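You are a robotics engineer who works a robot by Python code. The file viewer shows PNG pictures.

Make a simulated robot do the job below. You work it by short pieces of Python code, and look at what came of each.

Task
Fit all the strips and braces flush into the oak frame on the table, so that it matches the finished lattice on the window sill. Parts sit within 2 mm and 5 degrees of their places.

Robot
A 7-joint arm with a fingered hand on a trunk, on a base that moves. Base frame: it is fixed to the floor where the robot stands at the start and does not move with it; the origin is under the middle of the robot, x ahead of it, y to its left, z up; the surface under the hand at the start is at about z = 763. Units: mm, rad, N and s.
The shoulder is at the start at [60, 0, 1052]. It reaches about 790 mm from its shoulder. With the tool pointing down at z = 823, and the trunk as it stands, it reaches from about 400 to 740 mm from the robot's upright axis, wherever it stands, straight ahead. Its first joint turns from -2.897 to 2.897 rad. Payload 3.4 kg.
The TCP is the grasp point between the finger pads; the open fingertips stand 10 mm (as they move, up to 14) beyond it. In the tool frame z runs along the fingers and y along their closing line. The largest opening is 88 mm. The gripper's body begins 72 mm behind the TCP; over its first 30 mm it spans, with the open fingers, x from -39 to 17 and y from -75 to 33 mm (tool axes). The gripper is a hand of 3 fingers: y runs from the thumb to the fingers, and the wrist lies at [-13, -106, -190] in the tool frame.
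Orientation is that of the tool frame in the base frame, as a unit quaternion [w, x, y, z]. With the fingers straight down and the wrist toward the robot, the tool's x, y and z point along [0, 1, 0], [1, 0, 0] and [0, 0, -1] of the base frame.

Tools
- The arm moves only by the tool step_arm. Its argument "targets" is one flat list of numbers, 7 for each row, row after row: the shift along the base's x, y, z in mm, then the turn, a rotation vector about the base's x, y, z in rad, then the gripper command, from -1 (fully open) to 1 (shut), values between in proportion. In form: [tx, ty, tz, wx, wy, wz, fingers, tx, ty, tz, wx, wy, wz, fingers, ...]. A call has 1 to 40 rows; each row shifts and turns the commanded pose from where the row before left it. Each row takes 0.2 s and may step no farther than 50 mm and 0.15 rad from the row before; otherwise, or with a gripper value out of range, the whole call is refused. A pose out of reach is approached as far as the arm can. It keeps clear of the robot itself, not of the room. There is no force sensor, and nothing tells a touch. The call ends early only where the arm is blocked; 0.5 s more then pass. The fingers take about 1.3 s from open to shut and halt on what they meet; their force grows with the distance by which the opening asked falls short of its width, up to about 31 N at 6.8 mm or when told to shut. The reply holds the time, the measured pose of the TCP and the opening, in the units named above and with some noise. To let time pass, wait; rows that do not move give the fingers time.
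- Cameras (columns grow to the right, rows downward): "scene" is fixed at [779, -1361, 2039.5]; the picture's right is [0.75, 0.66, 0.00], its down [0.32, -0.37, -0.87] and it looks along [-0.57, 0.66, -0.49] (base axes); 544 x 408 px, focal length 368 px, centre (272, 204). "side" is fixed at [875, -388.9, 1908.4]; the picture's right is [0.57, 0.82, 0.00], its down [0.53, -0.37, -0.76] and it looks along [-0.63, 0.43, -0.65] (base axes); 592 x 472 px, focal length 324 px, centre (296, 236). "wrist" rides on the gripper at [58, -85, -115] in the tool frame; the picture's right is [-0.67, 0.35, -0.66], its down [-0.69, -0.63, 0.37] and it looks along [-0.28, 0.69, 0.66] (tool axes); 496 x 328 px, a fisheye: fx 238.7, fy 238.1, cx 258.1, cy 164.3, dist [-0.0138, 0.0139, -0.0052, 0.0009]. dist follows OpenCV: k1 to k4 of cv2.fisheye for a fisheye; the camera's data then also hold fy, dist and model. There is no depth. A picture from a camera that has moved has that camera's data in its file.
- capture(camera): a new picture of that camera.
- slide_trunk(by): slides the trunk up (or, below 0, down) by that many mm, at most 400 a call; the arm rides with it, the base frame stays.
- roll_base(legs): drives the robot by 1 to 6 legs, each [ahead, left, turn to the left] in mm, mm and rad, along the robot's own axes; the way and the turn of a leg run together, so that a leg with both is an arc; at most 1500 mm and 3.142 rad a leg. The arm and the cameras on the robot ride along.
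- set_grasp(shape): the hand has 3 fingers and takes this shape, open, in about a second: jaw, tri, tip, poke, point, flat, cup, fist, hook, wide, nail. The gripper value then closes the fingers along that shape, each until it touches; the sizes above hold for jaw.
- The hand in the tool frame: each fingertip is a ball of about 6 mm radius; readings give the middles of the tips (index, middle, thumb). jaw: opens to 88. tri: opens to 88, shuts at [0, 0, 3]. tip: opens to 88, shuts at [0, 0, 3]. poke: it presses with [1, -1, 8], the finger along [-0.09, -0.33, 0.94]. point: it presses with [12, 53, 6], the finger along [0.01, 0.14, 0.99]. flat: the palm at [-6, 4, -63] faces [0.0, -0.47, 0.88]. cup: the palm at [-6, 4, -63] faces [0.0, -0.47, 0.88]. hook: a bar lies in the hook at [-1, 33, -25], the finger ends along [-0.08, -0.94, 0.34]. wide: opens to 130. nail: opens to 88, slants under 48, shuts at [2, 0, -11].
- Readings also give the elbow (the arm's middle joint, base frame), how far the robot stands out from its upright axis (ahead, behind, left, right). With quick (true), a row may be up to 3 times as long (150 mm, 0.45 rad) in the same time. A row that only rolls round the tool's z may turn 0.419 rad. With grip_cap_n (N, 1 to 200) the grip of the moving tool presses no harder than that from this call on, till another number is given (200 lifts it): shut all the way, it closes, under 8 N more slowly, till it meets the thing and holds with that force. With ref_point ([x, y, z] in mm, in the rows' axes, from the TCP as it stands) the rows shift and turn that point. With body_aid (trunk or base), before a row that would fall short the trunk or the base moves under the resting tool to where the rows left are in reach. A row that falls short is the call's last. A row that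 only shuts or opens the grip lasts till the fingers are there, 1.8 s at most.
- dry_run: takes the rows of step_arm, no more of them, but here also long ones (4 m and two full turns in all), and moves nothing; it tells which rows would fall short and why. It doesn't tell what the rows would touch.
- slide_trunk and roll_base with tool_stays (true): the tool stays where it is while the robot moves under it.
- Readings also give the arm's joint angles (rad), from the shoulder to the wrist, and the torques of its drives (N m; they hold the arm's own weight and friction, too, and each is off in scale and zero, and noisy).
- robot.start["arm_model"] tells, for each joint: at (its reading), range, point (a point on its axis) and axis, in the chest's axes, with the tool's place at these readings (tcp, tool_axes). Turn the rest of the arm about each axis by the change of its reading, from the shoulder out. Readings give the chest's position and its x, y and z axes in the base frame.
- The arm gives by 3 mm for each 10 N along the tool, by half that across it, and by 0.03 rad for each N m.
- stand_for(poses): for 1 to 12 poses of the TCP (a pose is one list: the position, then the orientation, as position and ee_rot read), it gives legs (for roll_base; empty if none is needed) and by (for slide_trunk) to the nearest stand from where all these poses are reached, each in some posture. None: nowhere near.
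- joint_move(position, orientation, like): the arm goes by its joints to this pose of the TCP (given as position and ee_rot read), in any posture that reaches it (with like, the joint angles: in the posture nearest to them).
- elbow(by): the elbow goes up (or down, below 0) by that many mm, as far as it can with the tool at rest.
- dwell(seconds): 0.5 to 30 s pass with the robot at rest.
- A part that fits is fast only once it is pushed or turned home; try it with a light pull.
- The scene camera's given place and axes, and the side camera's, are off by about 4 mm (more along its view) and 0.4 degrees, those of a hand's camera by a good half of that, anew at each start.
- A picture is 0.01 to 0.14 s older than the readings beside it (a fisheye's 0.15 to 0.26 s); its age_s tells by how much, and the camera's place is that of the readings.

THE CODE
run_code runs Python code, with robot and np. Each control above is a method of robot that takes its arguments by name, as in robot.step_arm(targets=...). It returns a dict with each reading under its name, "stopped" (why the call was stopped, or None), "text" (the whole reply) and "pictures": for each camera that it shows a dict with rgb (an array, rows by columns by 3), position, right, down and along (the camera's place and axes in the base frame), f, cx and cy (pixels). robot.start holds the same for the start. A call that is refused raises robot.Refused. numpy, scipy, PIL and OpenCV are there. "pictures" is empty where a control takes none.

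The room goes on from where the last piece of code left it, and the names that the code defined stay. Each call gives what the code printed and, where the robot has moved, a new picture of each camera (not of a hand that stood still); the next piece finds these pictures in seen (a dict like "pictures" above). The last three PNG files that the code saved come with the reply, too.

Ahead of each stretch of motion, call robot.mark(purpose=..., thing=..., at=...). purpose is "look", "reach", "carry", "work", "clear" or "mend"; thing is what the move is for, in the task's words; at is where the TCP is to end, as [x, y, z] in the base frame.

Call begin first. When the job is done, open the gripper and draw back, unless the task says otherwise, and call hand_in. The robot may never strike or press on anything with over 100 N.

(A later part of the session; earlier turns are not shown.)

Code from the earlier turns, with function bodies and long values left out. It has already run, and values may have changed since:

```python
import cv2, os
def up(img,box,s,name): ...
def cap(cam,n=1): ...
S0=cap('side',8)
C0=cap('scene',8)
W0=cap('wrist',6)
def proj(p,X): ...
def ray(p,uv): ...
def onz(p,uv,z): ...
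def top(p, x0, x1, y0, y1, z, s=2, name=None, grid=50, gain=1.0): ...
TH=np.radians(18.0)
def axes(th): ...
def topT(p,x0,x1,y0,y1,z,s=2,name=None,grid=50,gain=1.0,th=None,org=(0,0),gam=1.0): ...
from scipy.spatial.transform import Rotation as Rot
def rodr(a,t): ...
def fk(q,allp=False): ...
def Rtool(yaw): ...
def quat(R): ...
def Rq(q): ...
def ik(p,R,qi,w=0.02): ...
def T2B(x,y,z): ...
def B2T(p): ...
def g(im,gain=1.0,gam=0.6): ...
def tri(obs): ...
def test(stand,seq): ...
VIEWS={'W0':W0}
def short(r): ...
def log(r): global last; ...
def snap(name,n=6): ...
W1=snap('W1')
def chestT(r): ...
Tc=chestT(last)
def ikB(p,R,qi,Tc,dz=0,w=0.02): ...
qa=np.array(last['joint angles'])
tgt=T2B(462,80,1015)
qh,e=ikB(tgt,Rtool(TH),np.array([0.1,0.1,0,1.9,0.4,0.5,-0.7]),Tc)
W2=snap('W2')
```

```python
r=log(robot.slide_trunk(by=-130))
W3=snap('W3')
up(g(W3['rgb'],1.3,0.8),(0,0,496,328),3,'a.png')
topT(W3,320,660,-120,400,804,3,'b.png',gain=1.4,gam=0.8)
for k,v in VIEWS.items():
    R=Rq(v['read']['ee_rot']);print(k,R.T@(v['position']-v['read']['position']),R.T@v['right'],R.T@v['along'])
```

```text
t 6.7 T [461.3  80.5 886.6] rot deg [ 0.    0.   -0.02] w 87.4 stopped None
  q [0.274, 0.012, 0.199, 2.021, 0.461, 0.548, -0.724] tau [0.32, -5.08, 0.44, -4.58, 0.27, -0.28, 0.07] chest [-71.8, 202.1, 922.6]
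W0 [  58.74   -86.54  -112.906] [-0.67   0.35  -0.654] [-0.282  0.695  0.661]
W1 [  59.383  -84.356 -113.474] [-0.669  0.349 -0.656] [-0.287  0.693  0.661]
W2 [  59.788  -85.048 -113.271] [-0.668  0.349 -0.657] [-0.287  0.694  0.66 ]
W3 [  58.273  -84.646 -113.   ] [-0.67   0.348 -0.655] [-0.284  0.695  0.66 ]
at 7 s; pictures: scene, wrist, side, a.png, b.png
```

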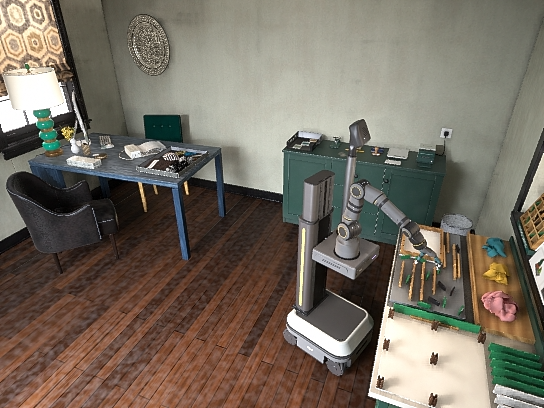

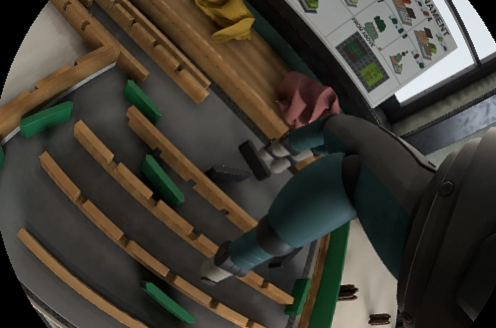

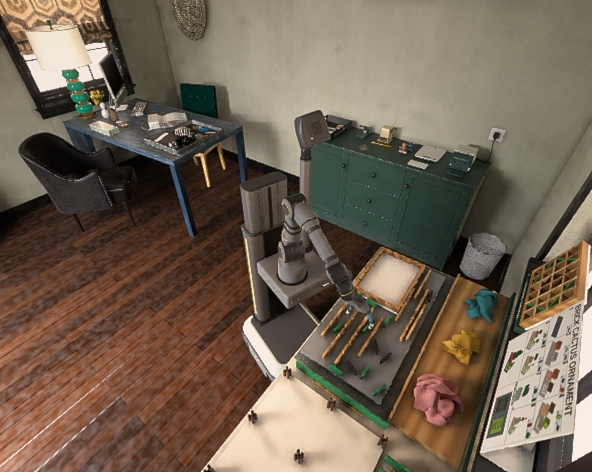

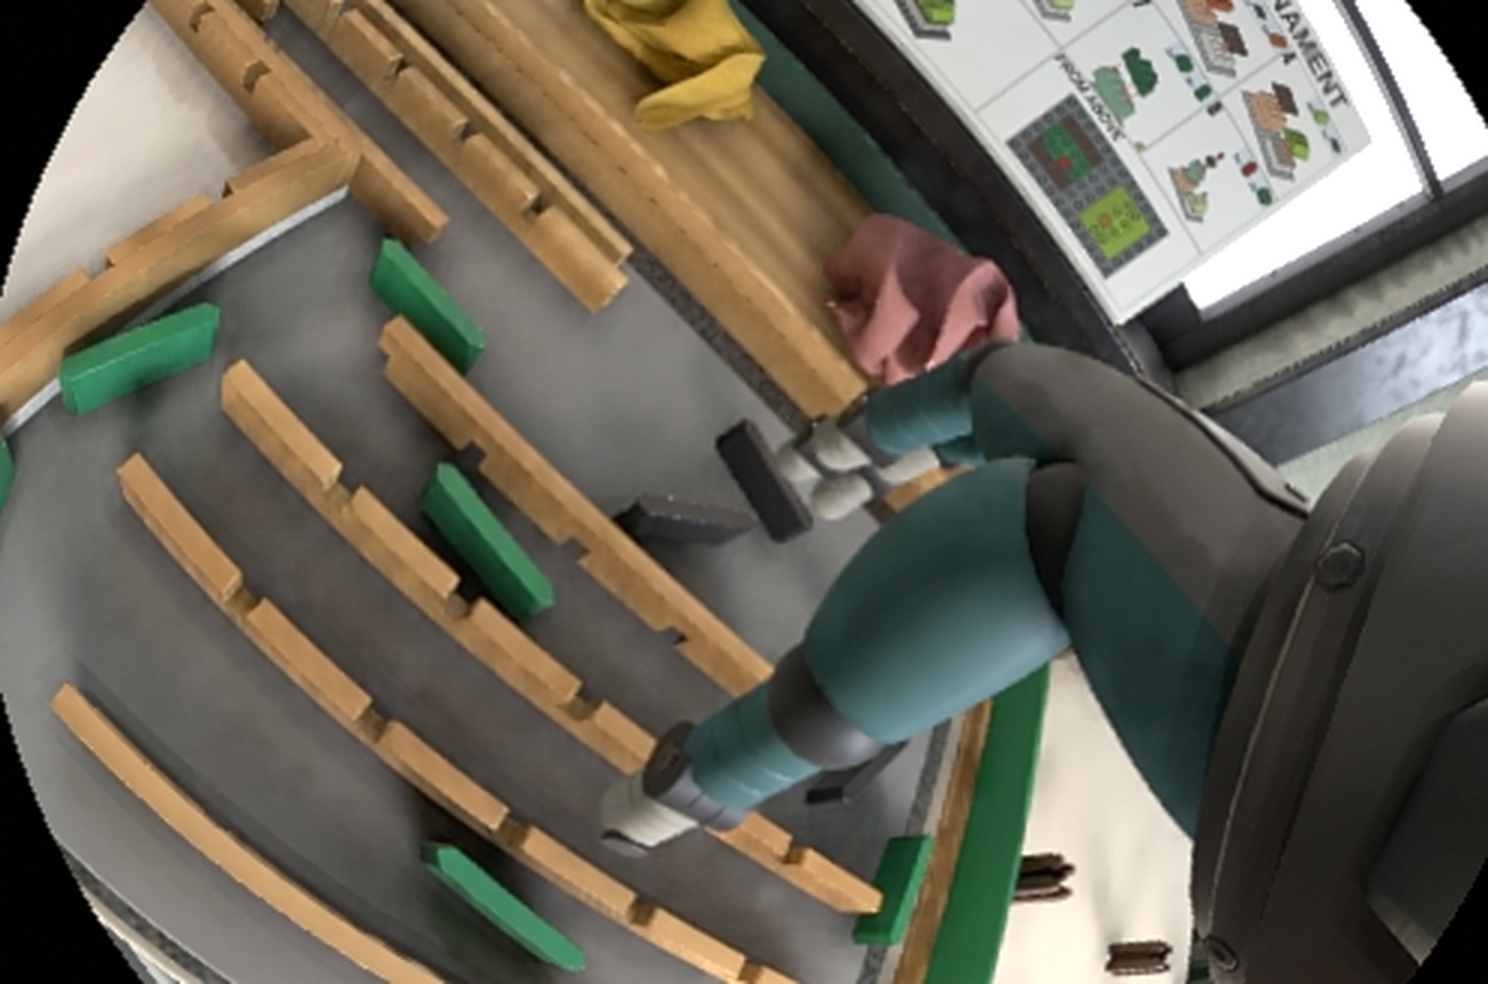

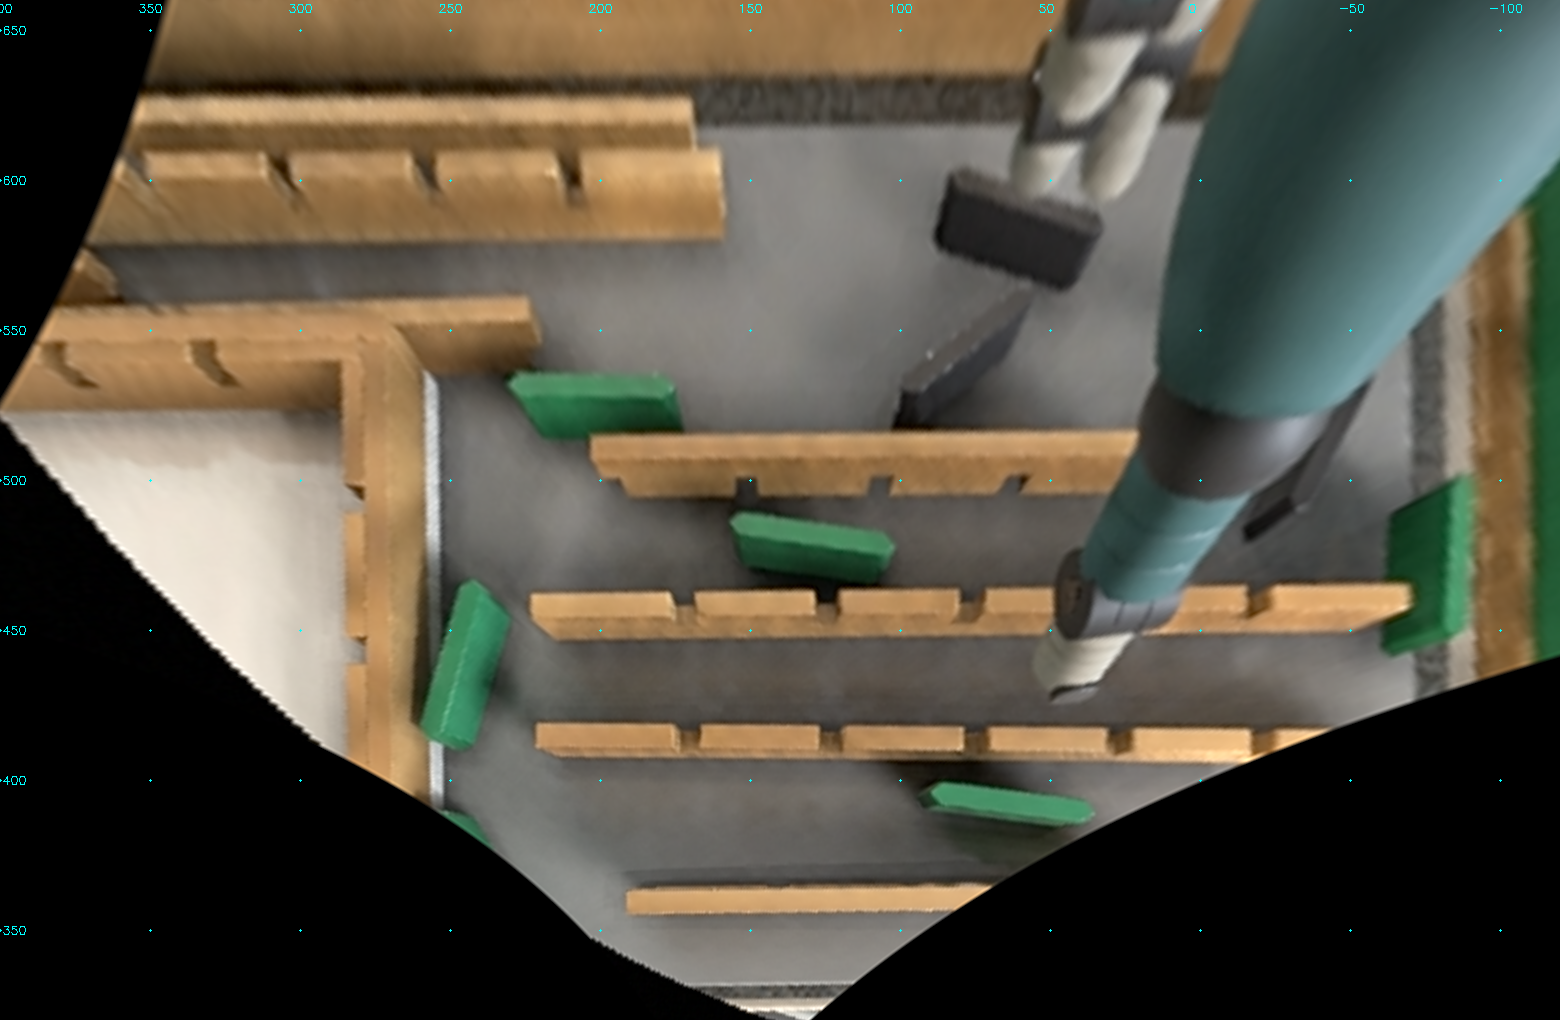

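```python
W3=snap('W3',16)
up(g(W3['rgb'],1.5,0.9),(30,100,190,260),9,'a.png')
up(g(W3['rgb'],1.5,0.9),(0,0,160,145),9,'b.png')
up(g(W3['rgb'],1.5,0.9),(120,220,320,328),8,'c.png')
```

```text
at 7 s; pictures: a.png, b.png, c.png
```

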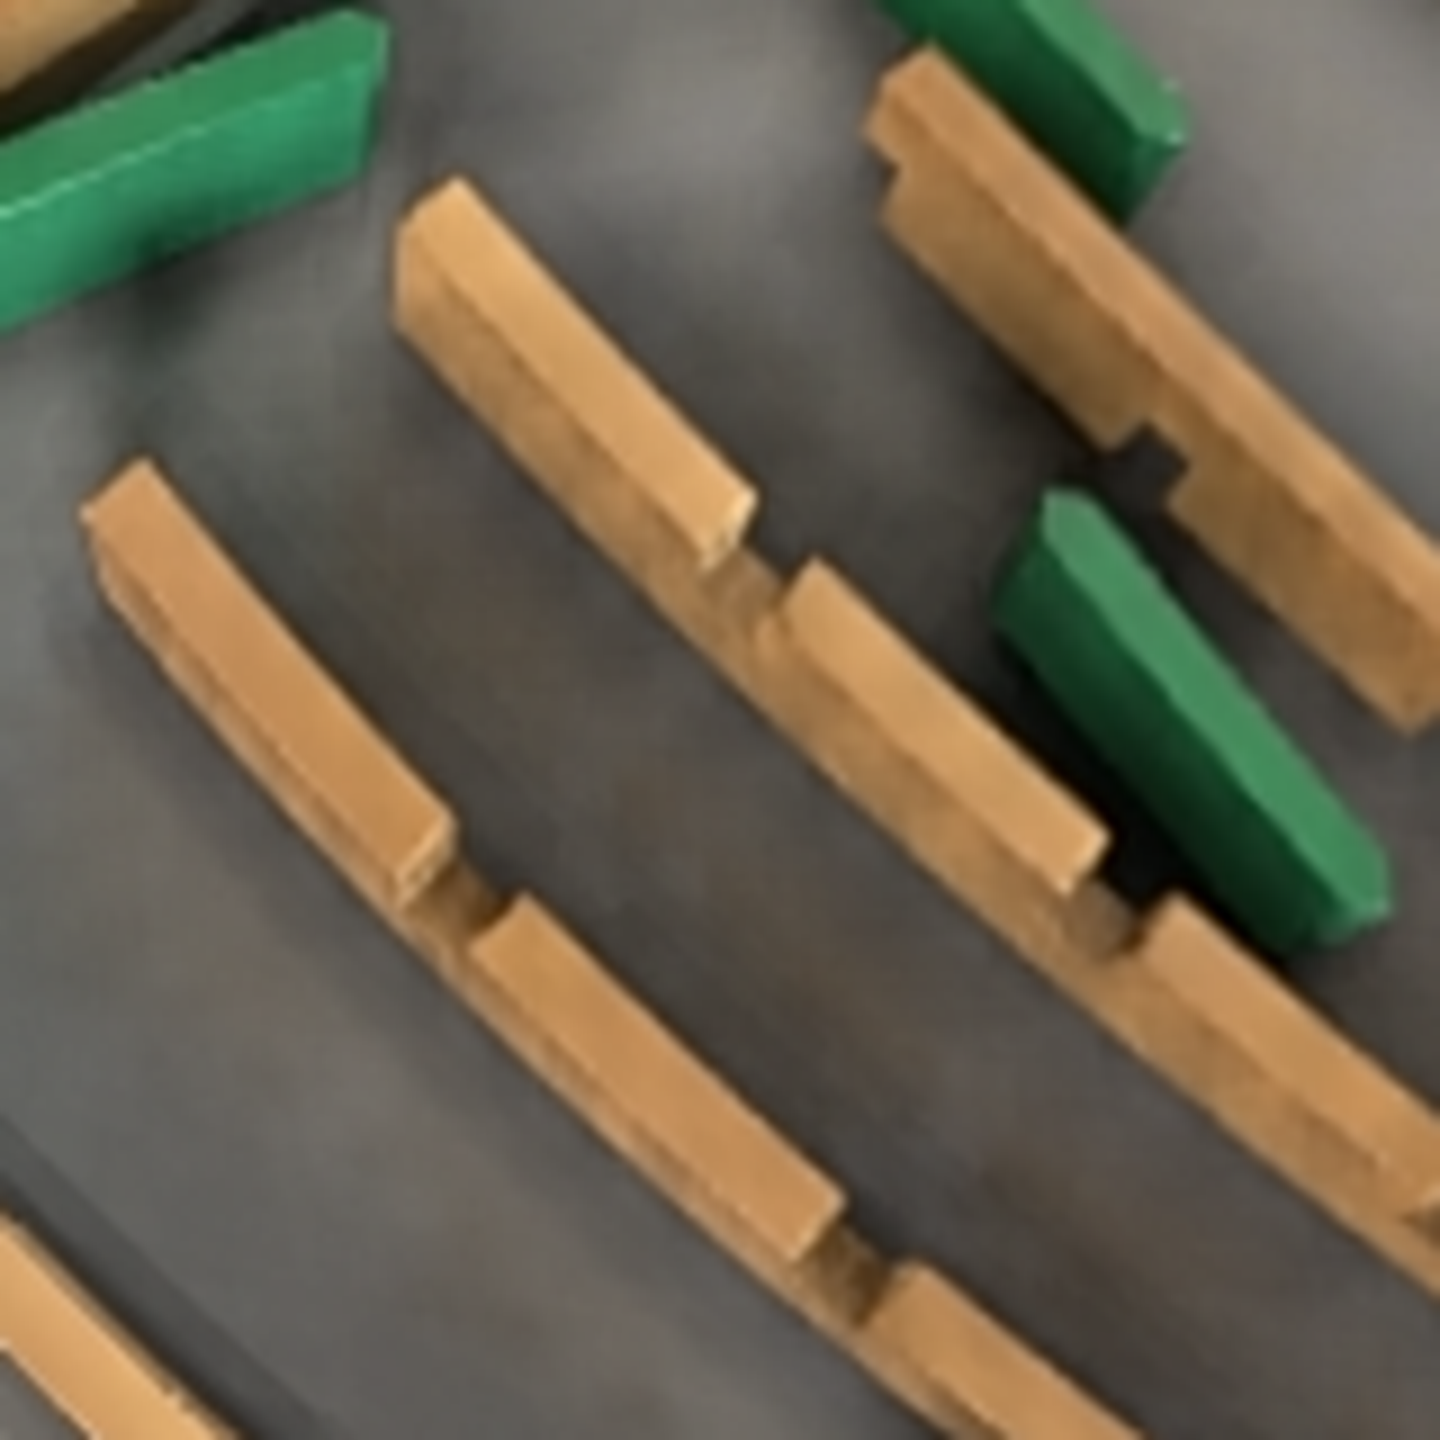

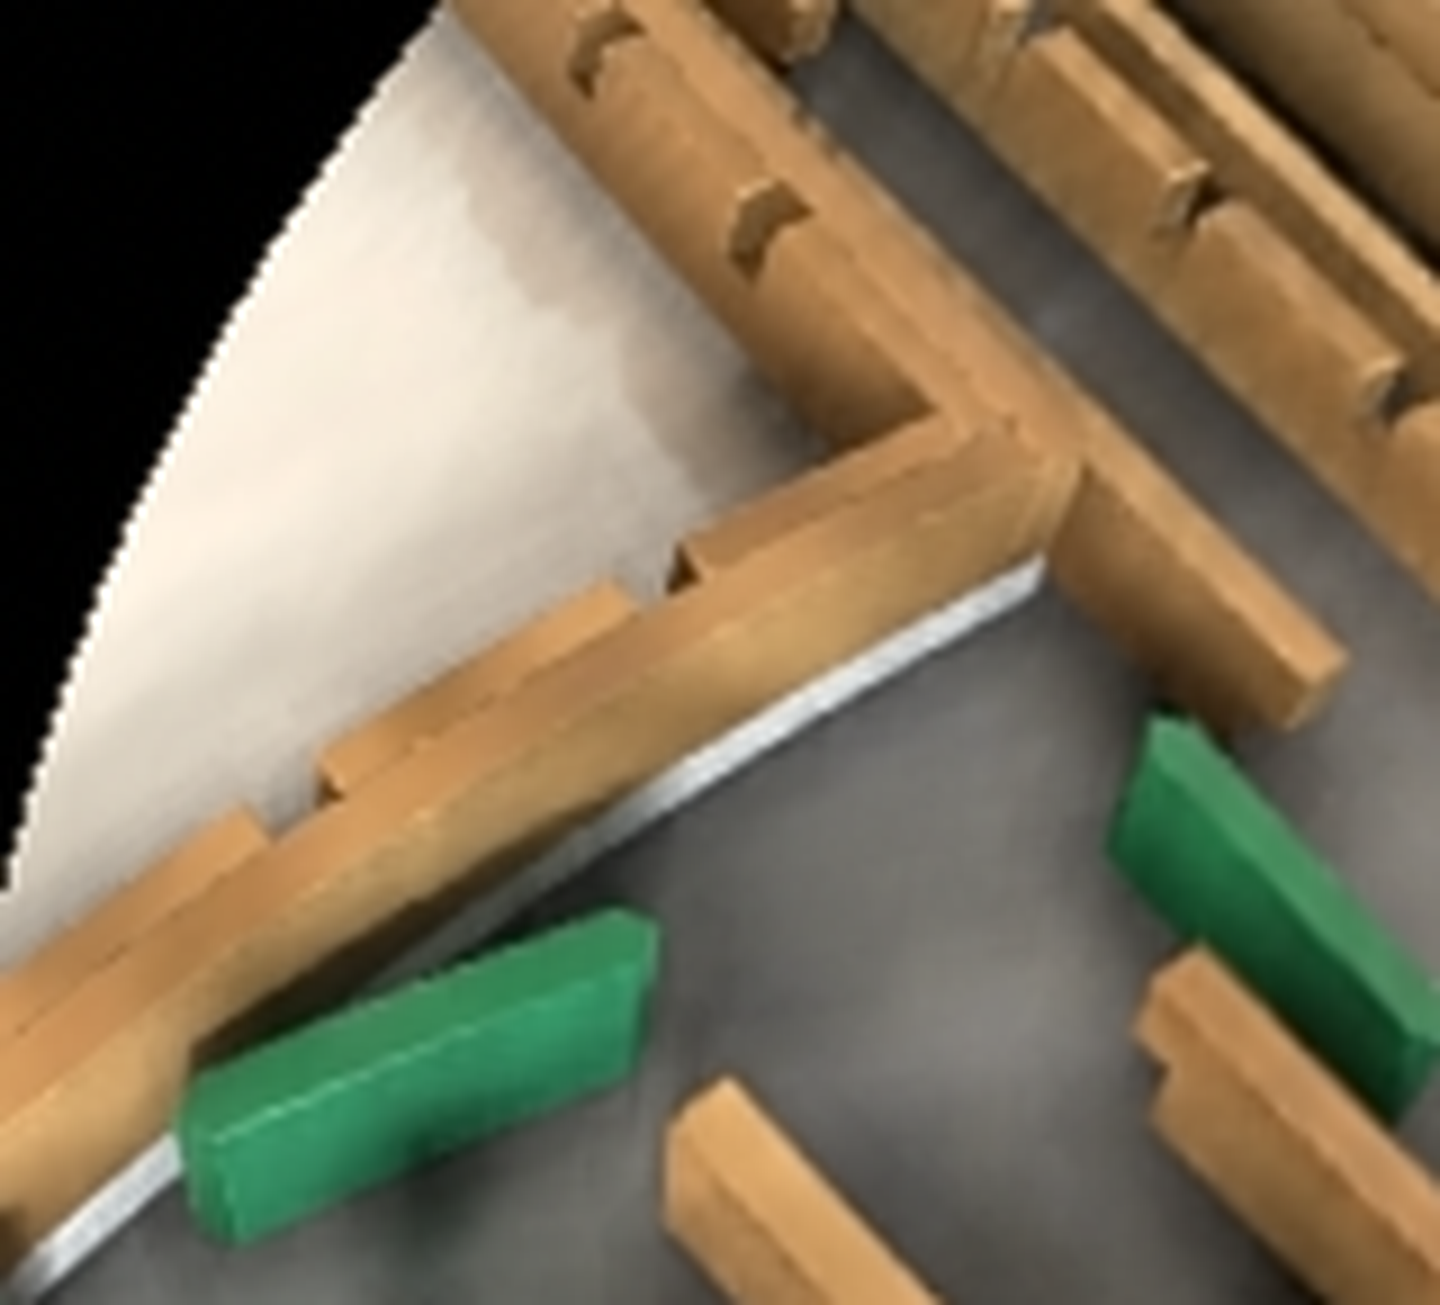

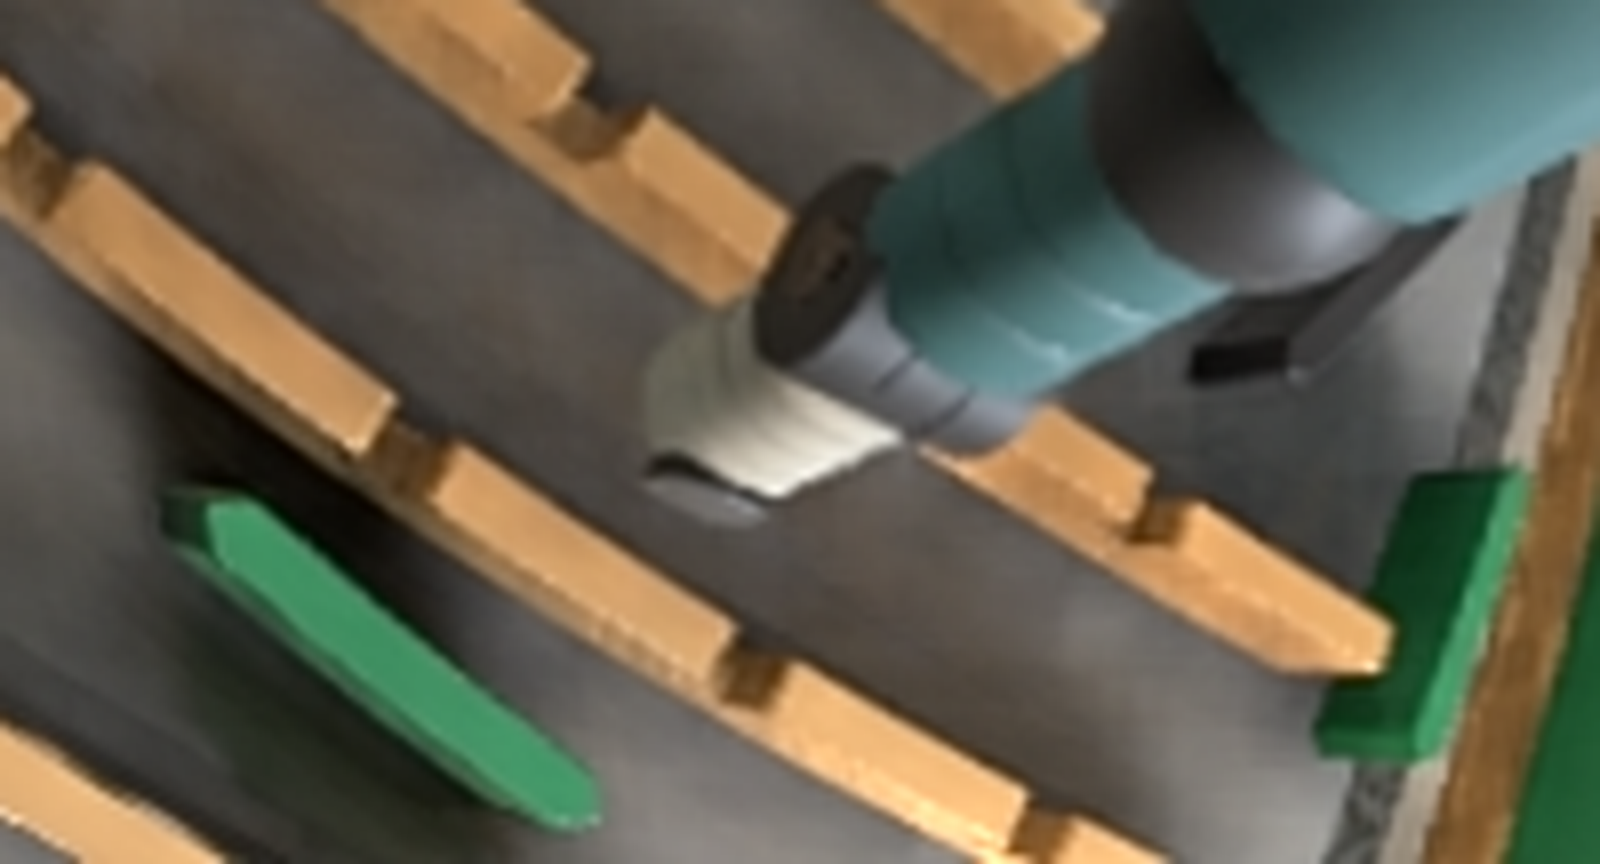

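```python
src=r'''
import numpy as np, cv2
from scipy.spatial.transform import Rotation as Rot
from scipy.optimize import least_squares
from scipy.ndimage import map_coordinates
from PIL import Image
TH=np.radians(18.0)
RT=Rot.from_euler('z',TH).as_matrix()   # table->base
def rv(v): return Rot.from_rotvec(v).as_matrix()
def box(x0,x1,y0,y1,z0,z1):
    return np.array([[1,0,0,x1],[-1,0,0,-x0],[0,1,0,y1],[0,-1,0,-y0],[0,0,1,z1],[0,0,-1,-z0],[0,0,1,1e4],[0,0,1,1e4]],float)
def prism_edges(prof,t):
    # profile in (y,z), extruded along x
    E=[];n=len(prof)
    for i in range(n):
        a=prof[i];b=prof[(i+1)%n]
        for s in(-t/2,t/2): E.append([[s,a[0],a[1]],[s,b[0],b[1]]])
        E.append([[-t/2,a[0],a[1]],[t/2,a[0],a[1]]])
    return np.array(E,float)
# local frames: origin at the middle of the top face, y along the part, z up
def geo(kind,P):
    t,h,p=P['t'],P['h'],P['p']
    if kind=='L':
        L=P['LL']/2;w=P['wn']/2;d=P['dn']
        prof=[(L,-h),(-L,-h),(-L,0)];C=[box(-t/2,t/2,-L,L,-h,-d)];y0=-L
        for k in range(-2,3):
            prof+=[(k*p-w,0),(k*p-w,-d),(k*p+w,-d),(k*p+w,0)];C.append(box(-t/2,t/2,y0,k*p-w,-h,0));y0=k*p+w
        prof.append((L,0));C.append(box(-t/2,t/2,y0,L,-h,0))
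        return prism_edges(prof,t),C
    if kind=='S':
        L=P['LS']/2;Lb=P['LSb']/2;w=P['wns']/2;d=P['ds']
        prof=[(L,-d),(L,0),(-L,0),(-L,-d),(-Lb,-d),(-Lb,-h)];C=[box(-t/2,t/2,-L,L,-d,0)];y0=-Lb
        for k in range(-1,2):
            prof+=[(k*p-w,-h),(k*p-w,-d),(k*p+w,-d),(k*p+w,-h)];C.append(box(-t/2,t/2,y0,k*p-w,-h,0));y0=k*p+w
        prof+=[(Lb,-h),(Lb,-d)];C.append(box(-t/2,t/2,y0,Lb,-h,0))
        return prism_edges(prof,t),C
    if kind in'GB':
        L=P['LB']/2;b=P['tb']/2;hb=P['hb'];c=P['cb']
        pts=[(0,L),(b,L-c),(b,-L+c),(0,-L),(-b,-L+c),(-b,L-c)];E=[];C=[]
        for i in range(6):
            a=pts[i];q=pts[(i+1)%6]
            for z in(0,-hb):E.append([[*a,z],[*q,z]])
            E.append([[*a,0],[*a,-hb]])
            n=np.array([-(q[1]-a[1]),q[0]-a[0]]);n=n/np.linalg.norm(n);C.append([n[0],n[1],0,n@a])
        C+=[[0,0,1,0],[0,0,-1,hb]]
        return np.array(E,float),[np.array(C,float)]
    if kind=='F':
        a,b=P['fa']/2,P['fb']/2;w=P['fw'];pd=P['pd'];pw=P['pw']/2;hf=P['hf'];ho=P['ho'];d=P['dp'];E=[];C=[]
        A,B=a+w,b+w
        for sx in(-1,1):
            E+=[[[sx*A,-B,0],[sx*A,B,0]],[[sx*A,-B,-ho],[sx*A,B,-ho]],[[sx*a,-b,-hf],[sx*a,b,-hf]]]
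            lo,hi=sorted((sx*(a+pd),sx*A));C.append(box(lo,hi,-B,B,-ho,0))
            lo,hi=sorted((sx*a,sx*A));C.append(box(lo,hi,-B,B,-ho,-d));y0=-b
            for k in range(-2,3):
                u,v=k*p-pw,k*p+pw;i=sx*a;o=sx*(a+pd)
                E+=[[[i,y0,0],[i,u,0]],[[i,u,0],[o,u,0]],[[o,u,0],[o,v,0]],[[o,v,0],[i,v,0]],[[i,u,0],[i,u,-d]],[[i,v,0],[i,v,-d]],[[i,u,-d],[i,v,-d]]]
                C.append(box(lo,hi,y0,u,-ho,0));y0=v
            E.append([[i,y0,0],[i,b,0]]);C.append(box(lo,hi,y0,b,-ho,0))
        for sy in(-1,1):
            E+=[[[-A,sy*B,0],[A,sy*B,0]],[[-A,sy*B,-ho],[A,sy*B,-ho]]]
            lo,hi=sorted((sy*(b+pd),sy*B));C.append(box(-A,A,lo,hi,-ho,0))
            lo,hi=sorted((sy*b,sy*B));x0=-a;i=sy*b;o=sy*(b+pd)
            for k in range(-1,2):
                u,v=k*p-pw,k*p+pw
                E+=[[[x0,i,0],[u,i,0]],[[x0,i,-hf],[u,i,-hf]],[[u,i,0],[u,o,0]],[[u,o,0],[v,o,0]],[[v,o,0],[v,i,0]],[[u,i,0],[u,i,-hf]],[[v,i,0],[v,i,-hf]]]
                C.append(box(x0-(w if k==-1 else 0),u,lo,hi,-ho,0));x0=v
            E+=[[[x0,i,0],[a,i,0]],[[x0,i,-hf],[a,i,-hf]]];C.append(box(x0,A,lo,hi,-ho,0))
        C.append(box(-A,A,-B,B,-ho,-hf))
        return np.array(E,float),C
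DIMS=['t','h','p','LL','wn','dn','LS','LSb','wns','ds','LB','tb','hb','cb','fa','fb','fw','pd','pw','hf','ho','dp']
_gc={}
def geoc(kind,P):
    key=(kind,)+tuple(P[k] for k in DIMS)
    if key not in _gc:
        if len(_gc)>500:_gc.clear()
        _gc[key]=geo(kind,P)
    return _gc[key]
def pose(o,P):
    # x,y, z (offset from P['z0']), a: yaw deg, rx, ry: tilts deg about the part's axes
    R=rv([0,0,np.radians(P[o+'.a'])])@rv(np.radians([P.get(o+'.rx',0),P.get(o+'.ry',0),0]))
    z=P['z0']+P.get(o+'.z',0)
    if o[0] in 'GB': z+=P['hb']-P['h']
    return R,np.array([P[o+'.x'],P[o+'.y'],z])
def cam(v,P):
    R=RT.T@Rot.from_matrix(np.array([v['right'],v['down'],v['along']]).T).as_matrix() if 'R0' not in v else v['R0']
    v['R0']=R
    c=RT.T@v['position'];m=v.get('mount','m');n=v['name']
    c=c+R@[P.get(m+'.x',0),P.get(m+'.y',0),P.get(m+'.z',0)]
    R=R@rv(np.radians([P.get(m+'.rx',0),P.get(m+'.ry',0),P.get(m+'.rz',0)]))
    if n+'.x' in P:
        c=c+[P[n+'.x'],P[n+'.y'],P[n+'.z']];R=rv(np.radians([P[n+'.rx'],P[n+'.ry'],P[n+'.rz']]))@R
    return R,c
def pj(v,P,X,Rc=None):
    R,c=Rc or cam(v,P);d=(X-c)@R;x,y,z=d[...,0],d[...,1],d[...,2]
    if v.get('model')=='fisheye':
        r=np.hypot(x,y);th=np.arctan2(r,z);k=v['dist'];t2=th*th
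        s=th*(1+t2*(k[0]+P.get('k1',0)+t2*(k[1]+t2*(k[2]+t2*k[3]))))/np.maximum(r,1e-9)*(1+P.get('df',0))
        return np.stack([v['cx']+P.get('dcx',0)+v['f']*x*s,v['cy']+P.get('dcy',0)+v['fy']*y*s],-1)
    return np.stack([v['cx']-.5+v['f']*x/z,v['cy']-.5+v['f']*y/z],-1)
def hidden(X,c,objs,P,eps=0.12):
    hid=np.zeros(len(X),bool)
    for o in objs:
        R,t=pose(o,P);E,C=geoc(o[0],P);Xl=(X-t)@R;cl=(c-t)@R;D=cl-Xl
        lo=E.reshape(-1,3).min(0);hi=E.reshape(-1,3).max(0)
        with np.errstate(all='ignore'):
            a=(lo-Xl)/D;b=(hi-Xl)/D
        idx=np.where((np.maximum(np.minimum(a,b).max(1),0)<=np.minimum(np.maximum(a,b).min(1),1))&~hid)[0]
        if not len(idx):continue
        Xl=Xl[idx];D=D[idx];hh=np.zeros(len(idx),bool)
        for H in C:
            num=H[:,3]-eps-Xl@H[:,:3].T;den=D@H[:,:3].T
            with np.errstate(all='ignore'): s=num/den
            t0=np.where(den<0,s,0).max(1);t1=np.where(den>0,s,1).min(1)
            hh|=(np.maximum(t0,0)<np.minimum(t1,1))
        hid[idx]=hh
    return hid
def samples(v,P,objs,step=2.0,margin=1.3):
    Rc=cam(v,P);out=[];Hh,Ww=v['rgb'].shape[:2]
    for o in objs:
        R,t=pose(o,P);E=geoc(o[0],P)[0]@R.T+t
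        uv=pj(v,P,E,Rc);ln=np.linalg.norm(uv[:,1]-uv[:,0],axis=1);ei=[];fr=[]
        for i,l in enumerate(ln):
            if l<2*margin+.3 or l>3000:continue
            n=max(1,int((l-2*margin)/step)+1);f=(margin+(np.arange(n)+.5)*(l-2*margin)/n)/l
            ei+=[i]*n;fr+=list(f)
        if not ei:continue
        ei=np.array(ei);fr=np.array(fr);d=E[ei,1]-E[ei,0];X=E[ei,0]+d*fr[:,None]
        u=pj(v,P,X,Rc);ok=(u[:,0]>3)&(u[:,0]<Ww-4)&(u[:,1]>3)&(u[:,1]<Hh-4)&(((X-Rc[1])@Rc[0][:,2])>0)
        if 'mask' in v:
            ui=np.clip(np.round(u).astype(int),0,[Ww-1,Hh-1]);ok&=v['mask'][ui[:,1],ui[:,0]]
        ok[ok]=~hidden(X[ok],Rc[1],v['objs'],P)
        if not ok.any():continue
        ei,fr,X,u,d=ei[ok],fr[ok],X[ok],u[ok],d[ok]
        tg=pj(v,P,X+d/np.linalg.norm(d,axis=1)[:,None]*.2,Rc)-u;tg/=np.linalg.norm(tg,axis=1)[:,None]
        out.append(dict(o=o,ei=ei,fr=fr,u=u,n=np.stack([-tg[:,1],tg[:,0]],1),tg=tg))
    return out
def measure(v,S,rad,thr=7):
    if 'f32' not in v:
        im=np.asarray(v['rgb'],np.float32);v['f32']=im*v.get('gain',1.0)
    im=v['f32'];ss=np.arange(-rad-1,rad+1.01,.25)
    allu=np.concatenate([s['u'] for s in S]);alln=np.concatenate([s['n'] for s in S])
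    for s in S:
        pr=0
        for k in(-.8,0,.8):
            uu=(s['u'][:,None]+s['n'][:,None]*ss[None,:,None]+k*s['tg'][:,None]).astype(np.float32)
            pr=pr+cv2.remap(im,uu[...,0],uu[...,1],cv2.INTER_CUBIC)/3
        gv=(pr[:,6:]-pr[:,:-6])/1.5;gm=np.linalg.norm(gv,axis=2);sc=ss[3:-3]
        pk=(gm[:,1:-1]>=gm[:,:-2])&(gm[:,1:-1]>=gm[:,2:])
        score=np.where(pk,gm[:,1:-1]*np.exp(-.5*(sc[1:-1]/(rad*.9))**2),0)
        j=score.argmax(1)+1;I=np.arange(len(j));a,b,c=gm[I,j-1],gm[I,j],gm[I,j+1]
        off=sc[j]+.25*.5*(a-c)/np.minimum(a-2*b+c,-1e-6)
        s['off']=off;s['m']=s['u']+s['n']*off[:,None];s['g']=b;s['sg']=np.sign(gv[I,j].sum(1))
        # drop samples that have another, parallel model edge close by
        dd=allu[None]-s['u'][:,None];dn=np.abs((dd*s['n'][:,None]).sum(2));dt=np.abs((dd*s['tg'][:,None]).sum(2))
        near=((dt<1.2)&(dn>.35)&(dn<2.0)&(np.abs(s['n']@alln.T)>.9)).any(1)
        s['w']=np.where((score.max(1)>0)&(b>thr),np.clip(b/30,0,1),0)*np.where(near,.25,1)
    return S
def resid(v,S,P):
    Rc=cam(v,P);r=[]
    for s in S:
        R,t=pose(s['o'],P);E=geoc(s['o'][0],P)[0];X=(E[s['ei'],0]*(1-s['fr'][:,None])+E[s['ei'],1]*s['fr'][:,None])@R.T+t
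        r.append((((pj(v,P,X,Rc)-s['m'])*s['n']).sum(1)+P.get('bias',0)*s['sg']))
    return r
def fit(views,P,free,rads=(3,2,1.5,1.2),only=None,verbose=True,sig=0.3):
    # free: name -> prior sigma
    names=list(free);P0={k:P.setdefault(k,0.) for k in names};
    for k in names:
        if isinstance(free[k],tuple):P0[k]=free[k][0]
    sg=np.array([free[k][1] if isinstance(free[k],tuple) else free[k] for k in names],float);x0=np.array([P0[k] for k in names])
    vn=[v['name'] for v in views]
    for rad in rads:
        SS=[]
        for v in views:
            S=samples(v,P,[o for o in v['objs'] if only is None or o in only]);SS.append(measure(v,S,rad) if S else [])
        blocks=[(iv,i) for iv,S in enumerate(SS) for i in range(len(S))];ofs=np.cumsum([0]+[len(SS[a][b]['w']) for a,b in blocks])
        w0=np.concatenate([SS[a][b]['w'] for a,b in blocks])
        def allr(P): return np.concatenate([x for v,S in zip(views,SS) for x in resid(v,S,P)])
        r=allr(P);J=np.zeros((len(r),len(names)))
        for j,k in enumerate(names):
            e=1e-5 if k in('df','k1') else 1e-3;Q=dict(P);Q[k]+=e;own=k.split('.')[0] if '.' in k else None
            for iv,v in enumerate(views):
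                if own in vn and own!=v['name']:continue
                sel=[ib for ib,(a,b) in enumerate(blocks) if a==iv and (own is None or own in vn or own==v.get('mount','m') or SS[a][b]['o']==own)]
                if not sel:continue
                rr=resid(v,[SS[iv][blocks[ib][1]] for ib in sel],Q)
                for ib,x in zip(sel,rr):J[ofs[ib]:ofs[ib+1],j]=(x-r[ofs[ib]:ofs[ib+1]])/e
        x=np.array([P[k] for k in names]);dx=np.zeros(len(x));c=max(.3,rad*.25)
        for it in range(12):
            rr=r+J@dx;w=w0/(1+(rr/c)**2)/sig**2/2
            A=J.T@(J*w[:,None])+np.diag(1/sg**2);dx=np.linalg.solve(A,-J.T@(w*r)-(x-x0)/sg**2)
        for k,d in zip(names,dx):P[k]=float(P[k]+d)
    rr=r+J@dx;sd=dict(zip(names,np.sqrt(np.diag(np.linalg.inv(A)))))
    if verbose:
        for iv,v in enumerate(views):
            ii=[np.arange(ofs[ib],ofs[ib+1]) for ib,(a,b) in enumerate(blocks) if a==iv]
            if not ii:continue
            ii=np.concatenate(ii);ii=ii[w0[ii]>.4]
            if len(ii):print(v['name'],'n',len(ii),'med|r| %.2f'%np.median(np.abs(rr[ii])),end=' | ')
        print()
    return sd
def overlay(v,P,name,boxx=None,s=3,objs=None,gain=1.4,gam=.8,col=(0,255,255)):
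    H,W=v['rgb'].shape[:2];x0,y0,x1,y1=boxx or (0,0,W,H)
    im=(np.clip(np.asarray(v['rgb'])*gain/255,0,1)**gam*255).astype(np.uint8)
    im=np.array(Image.fromarray(im).crop((x0,y0,x1,y1)).resize((int((x1-x0)*s),int((y1-y0)*s)),Image.BICUBIC))
    for q in samples(v,P,objs or v['objs'],step=1.0 if s>4 else 1.5,margin=0):
        for u in q['u']:
            a,b=int((u[0]+.5-x0)*s),int((u[1]+.5-y0)*s)
            if 0<=a<im.shape[1]-1 and 0<=b<im.shape[0]-1: im[b:b+(2 if s>4 else 1),a:a+(2 if s>4 else 1)]=col
    if name:Image.fromarray(im).save(name)
    return im
'''
open('kfit.py','w').write(src)
import sys,importlib; sys.path.insert(0,os.getcwd())
import kfit as K; importlib.reload(K)
P=dict(t=7.5,h=22,p=48,LL=295,wn=8.5,dn=11,LS=199,LSb=184,wns=8.5,ds=11,LB=56,tb=7.5,hb=22,cb=3.7,fa=185,fb=281,fw=15,pd=7.5,pw=8.5,hf=22,ho=28,dp=11,z0=804)
def setp(o,x,y,a,z=0): P.update({o+'.x':x,o+'.y':y,o+'.a':a,o+'.z':z,o+'.rx':0.,o+'.ry':0.})
for o,x,y,a in [('L1',413.5,74,-0.3),('L2',460,76.5,0.6),('L3',607,305,0.5),('S1',360.5,90.5,0.8),('S2',512.5,103,0.3),('S3',556,323,0.7),('S4',575,478,0.3),('S5',624,268,0),
  ('G1',364,240,-59),('G2',440,246,73),('G3',532,202,-1),('G4',484,129,-8),('G5',392,62,-8),('G6',474,-87,84),('G7',562,-32,0),('G8',629,-58,-18),('B1',624,432,10),('B2',595,57,-20),('B3',545,76,41),('B4',518,-47,62)]:
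    setp(o,x,y,a)
setp('F',441,424.5,0.5,6)
ALL=['F','L1','L2','L3','S1','S2','S3','S4','S5']+['G%d'%i for i in range(1,9)]+['B%d'%i for i in range(1,5)]
def basemask(v):
    m=(np.asarray(v['rgb']).sum(2)>14).astype(np.uint8)
    yy,xx=np.mgrid[:328,:496];m=(np.hypot(xx-258.1,yy-164.3)<255).astype(np.uint8)
    return m
HAND_OPEN=np.array([(770,450),(815,405),(865,385),(990,330),(1090,335),(1310,480),(1370,430),(1488,370),(1488,984),(1180,984),(1180,850),(1060,665),(885,755),(760,815),(740,840),(690,838),(640,865),(592,850),(592,795),(640,755),(660,720),(760,680),(795,635),(810,590),(850,525),(805,520),(800,490),(775,485)])/3
def prep(name,objs,hand=HAND_OPEN):
    v=VIEWS[name];v['name']=name;v['objs']=list(objs);m=basemask(v)
    hm=np.zeros((328,496),np.uint8);cv2.fillPoly(hm,[np.round(hand).astype(np.int32)],1);hm=cv2.dilate(hm,np.ones((3,3),np.uint8))
    v['mask']=(m>0)&(hm==0);v['gain']=1.5;v.pop('f32',None);return v
for k in ('W0','W1','W2','W3'): prep(k,ALL)
K.overlay(VIEWS['W3'],P,'a.png',(0,0,330,328),4)
K.overlay(VIEWS['W2'],P,'b.png',(0,0,330,328),4)
K.overlay(VIEWS['W0'],P,'c.png',(0,60,330,328),4);
```

```text
at 7 s; pictures: a.png, b.png, c.png
```

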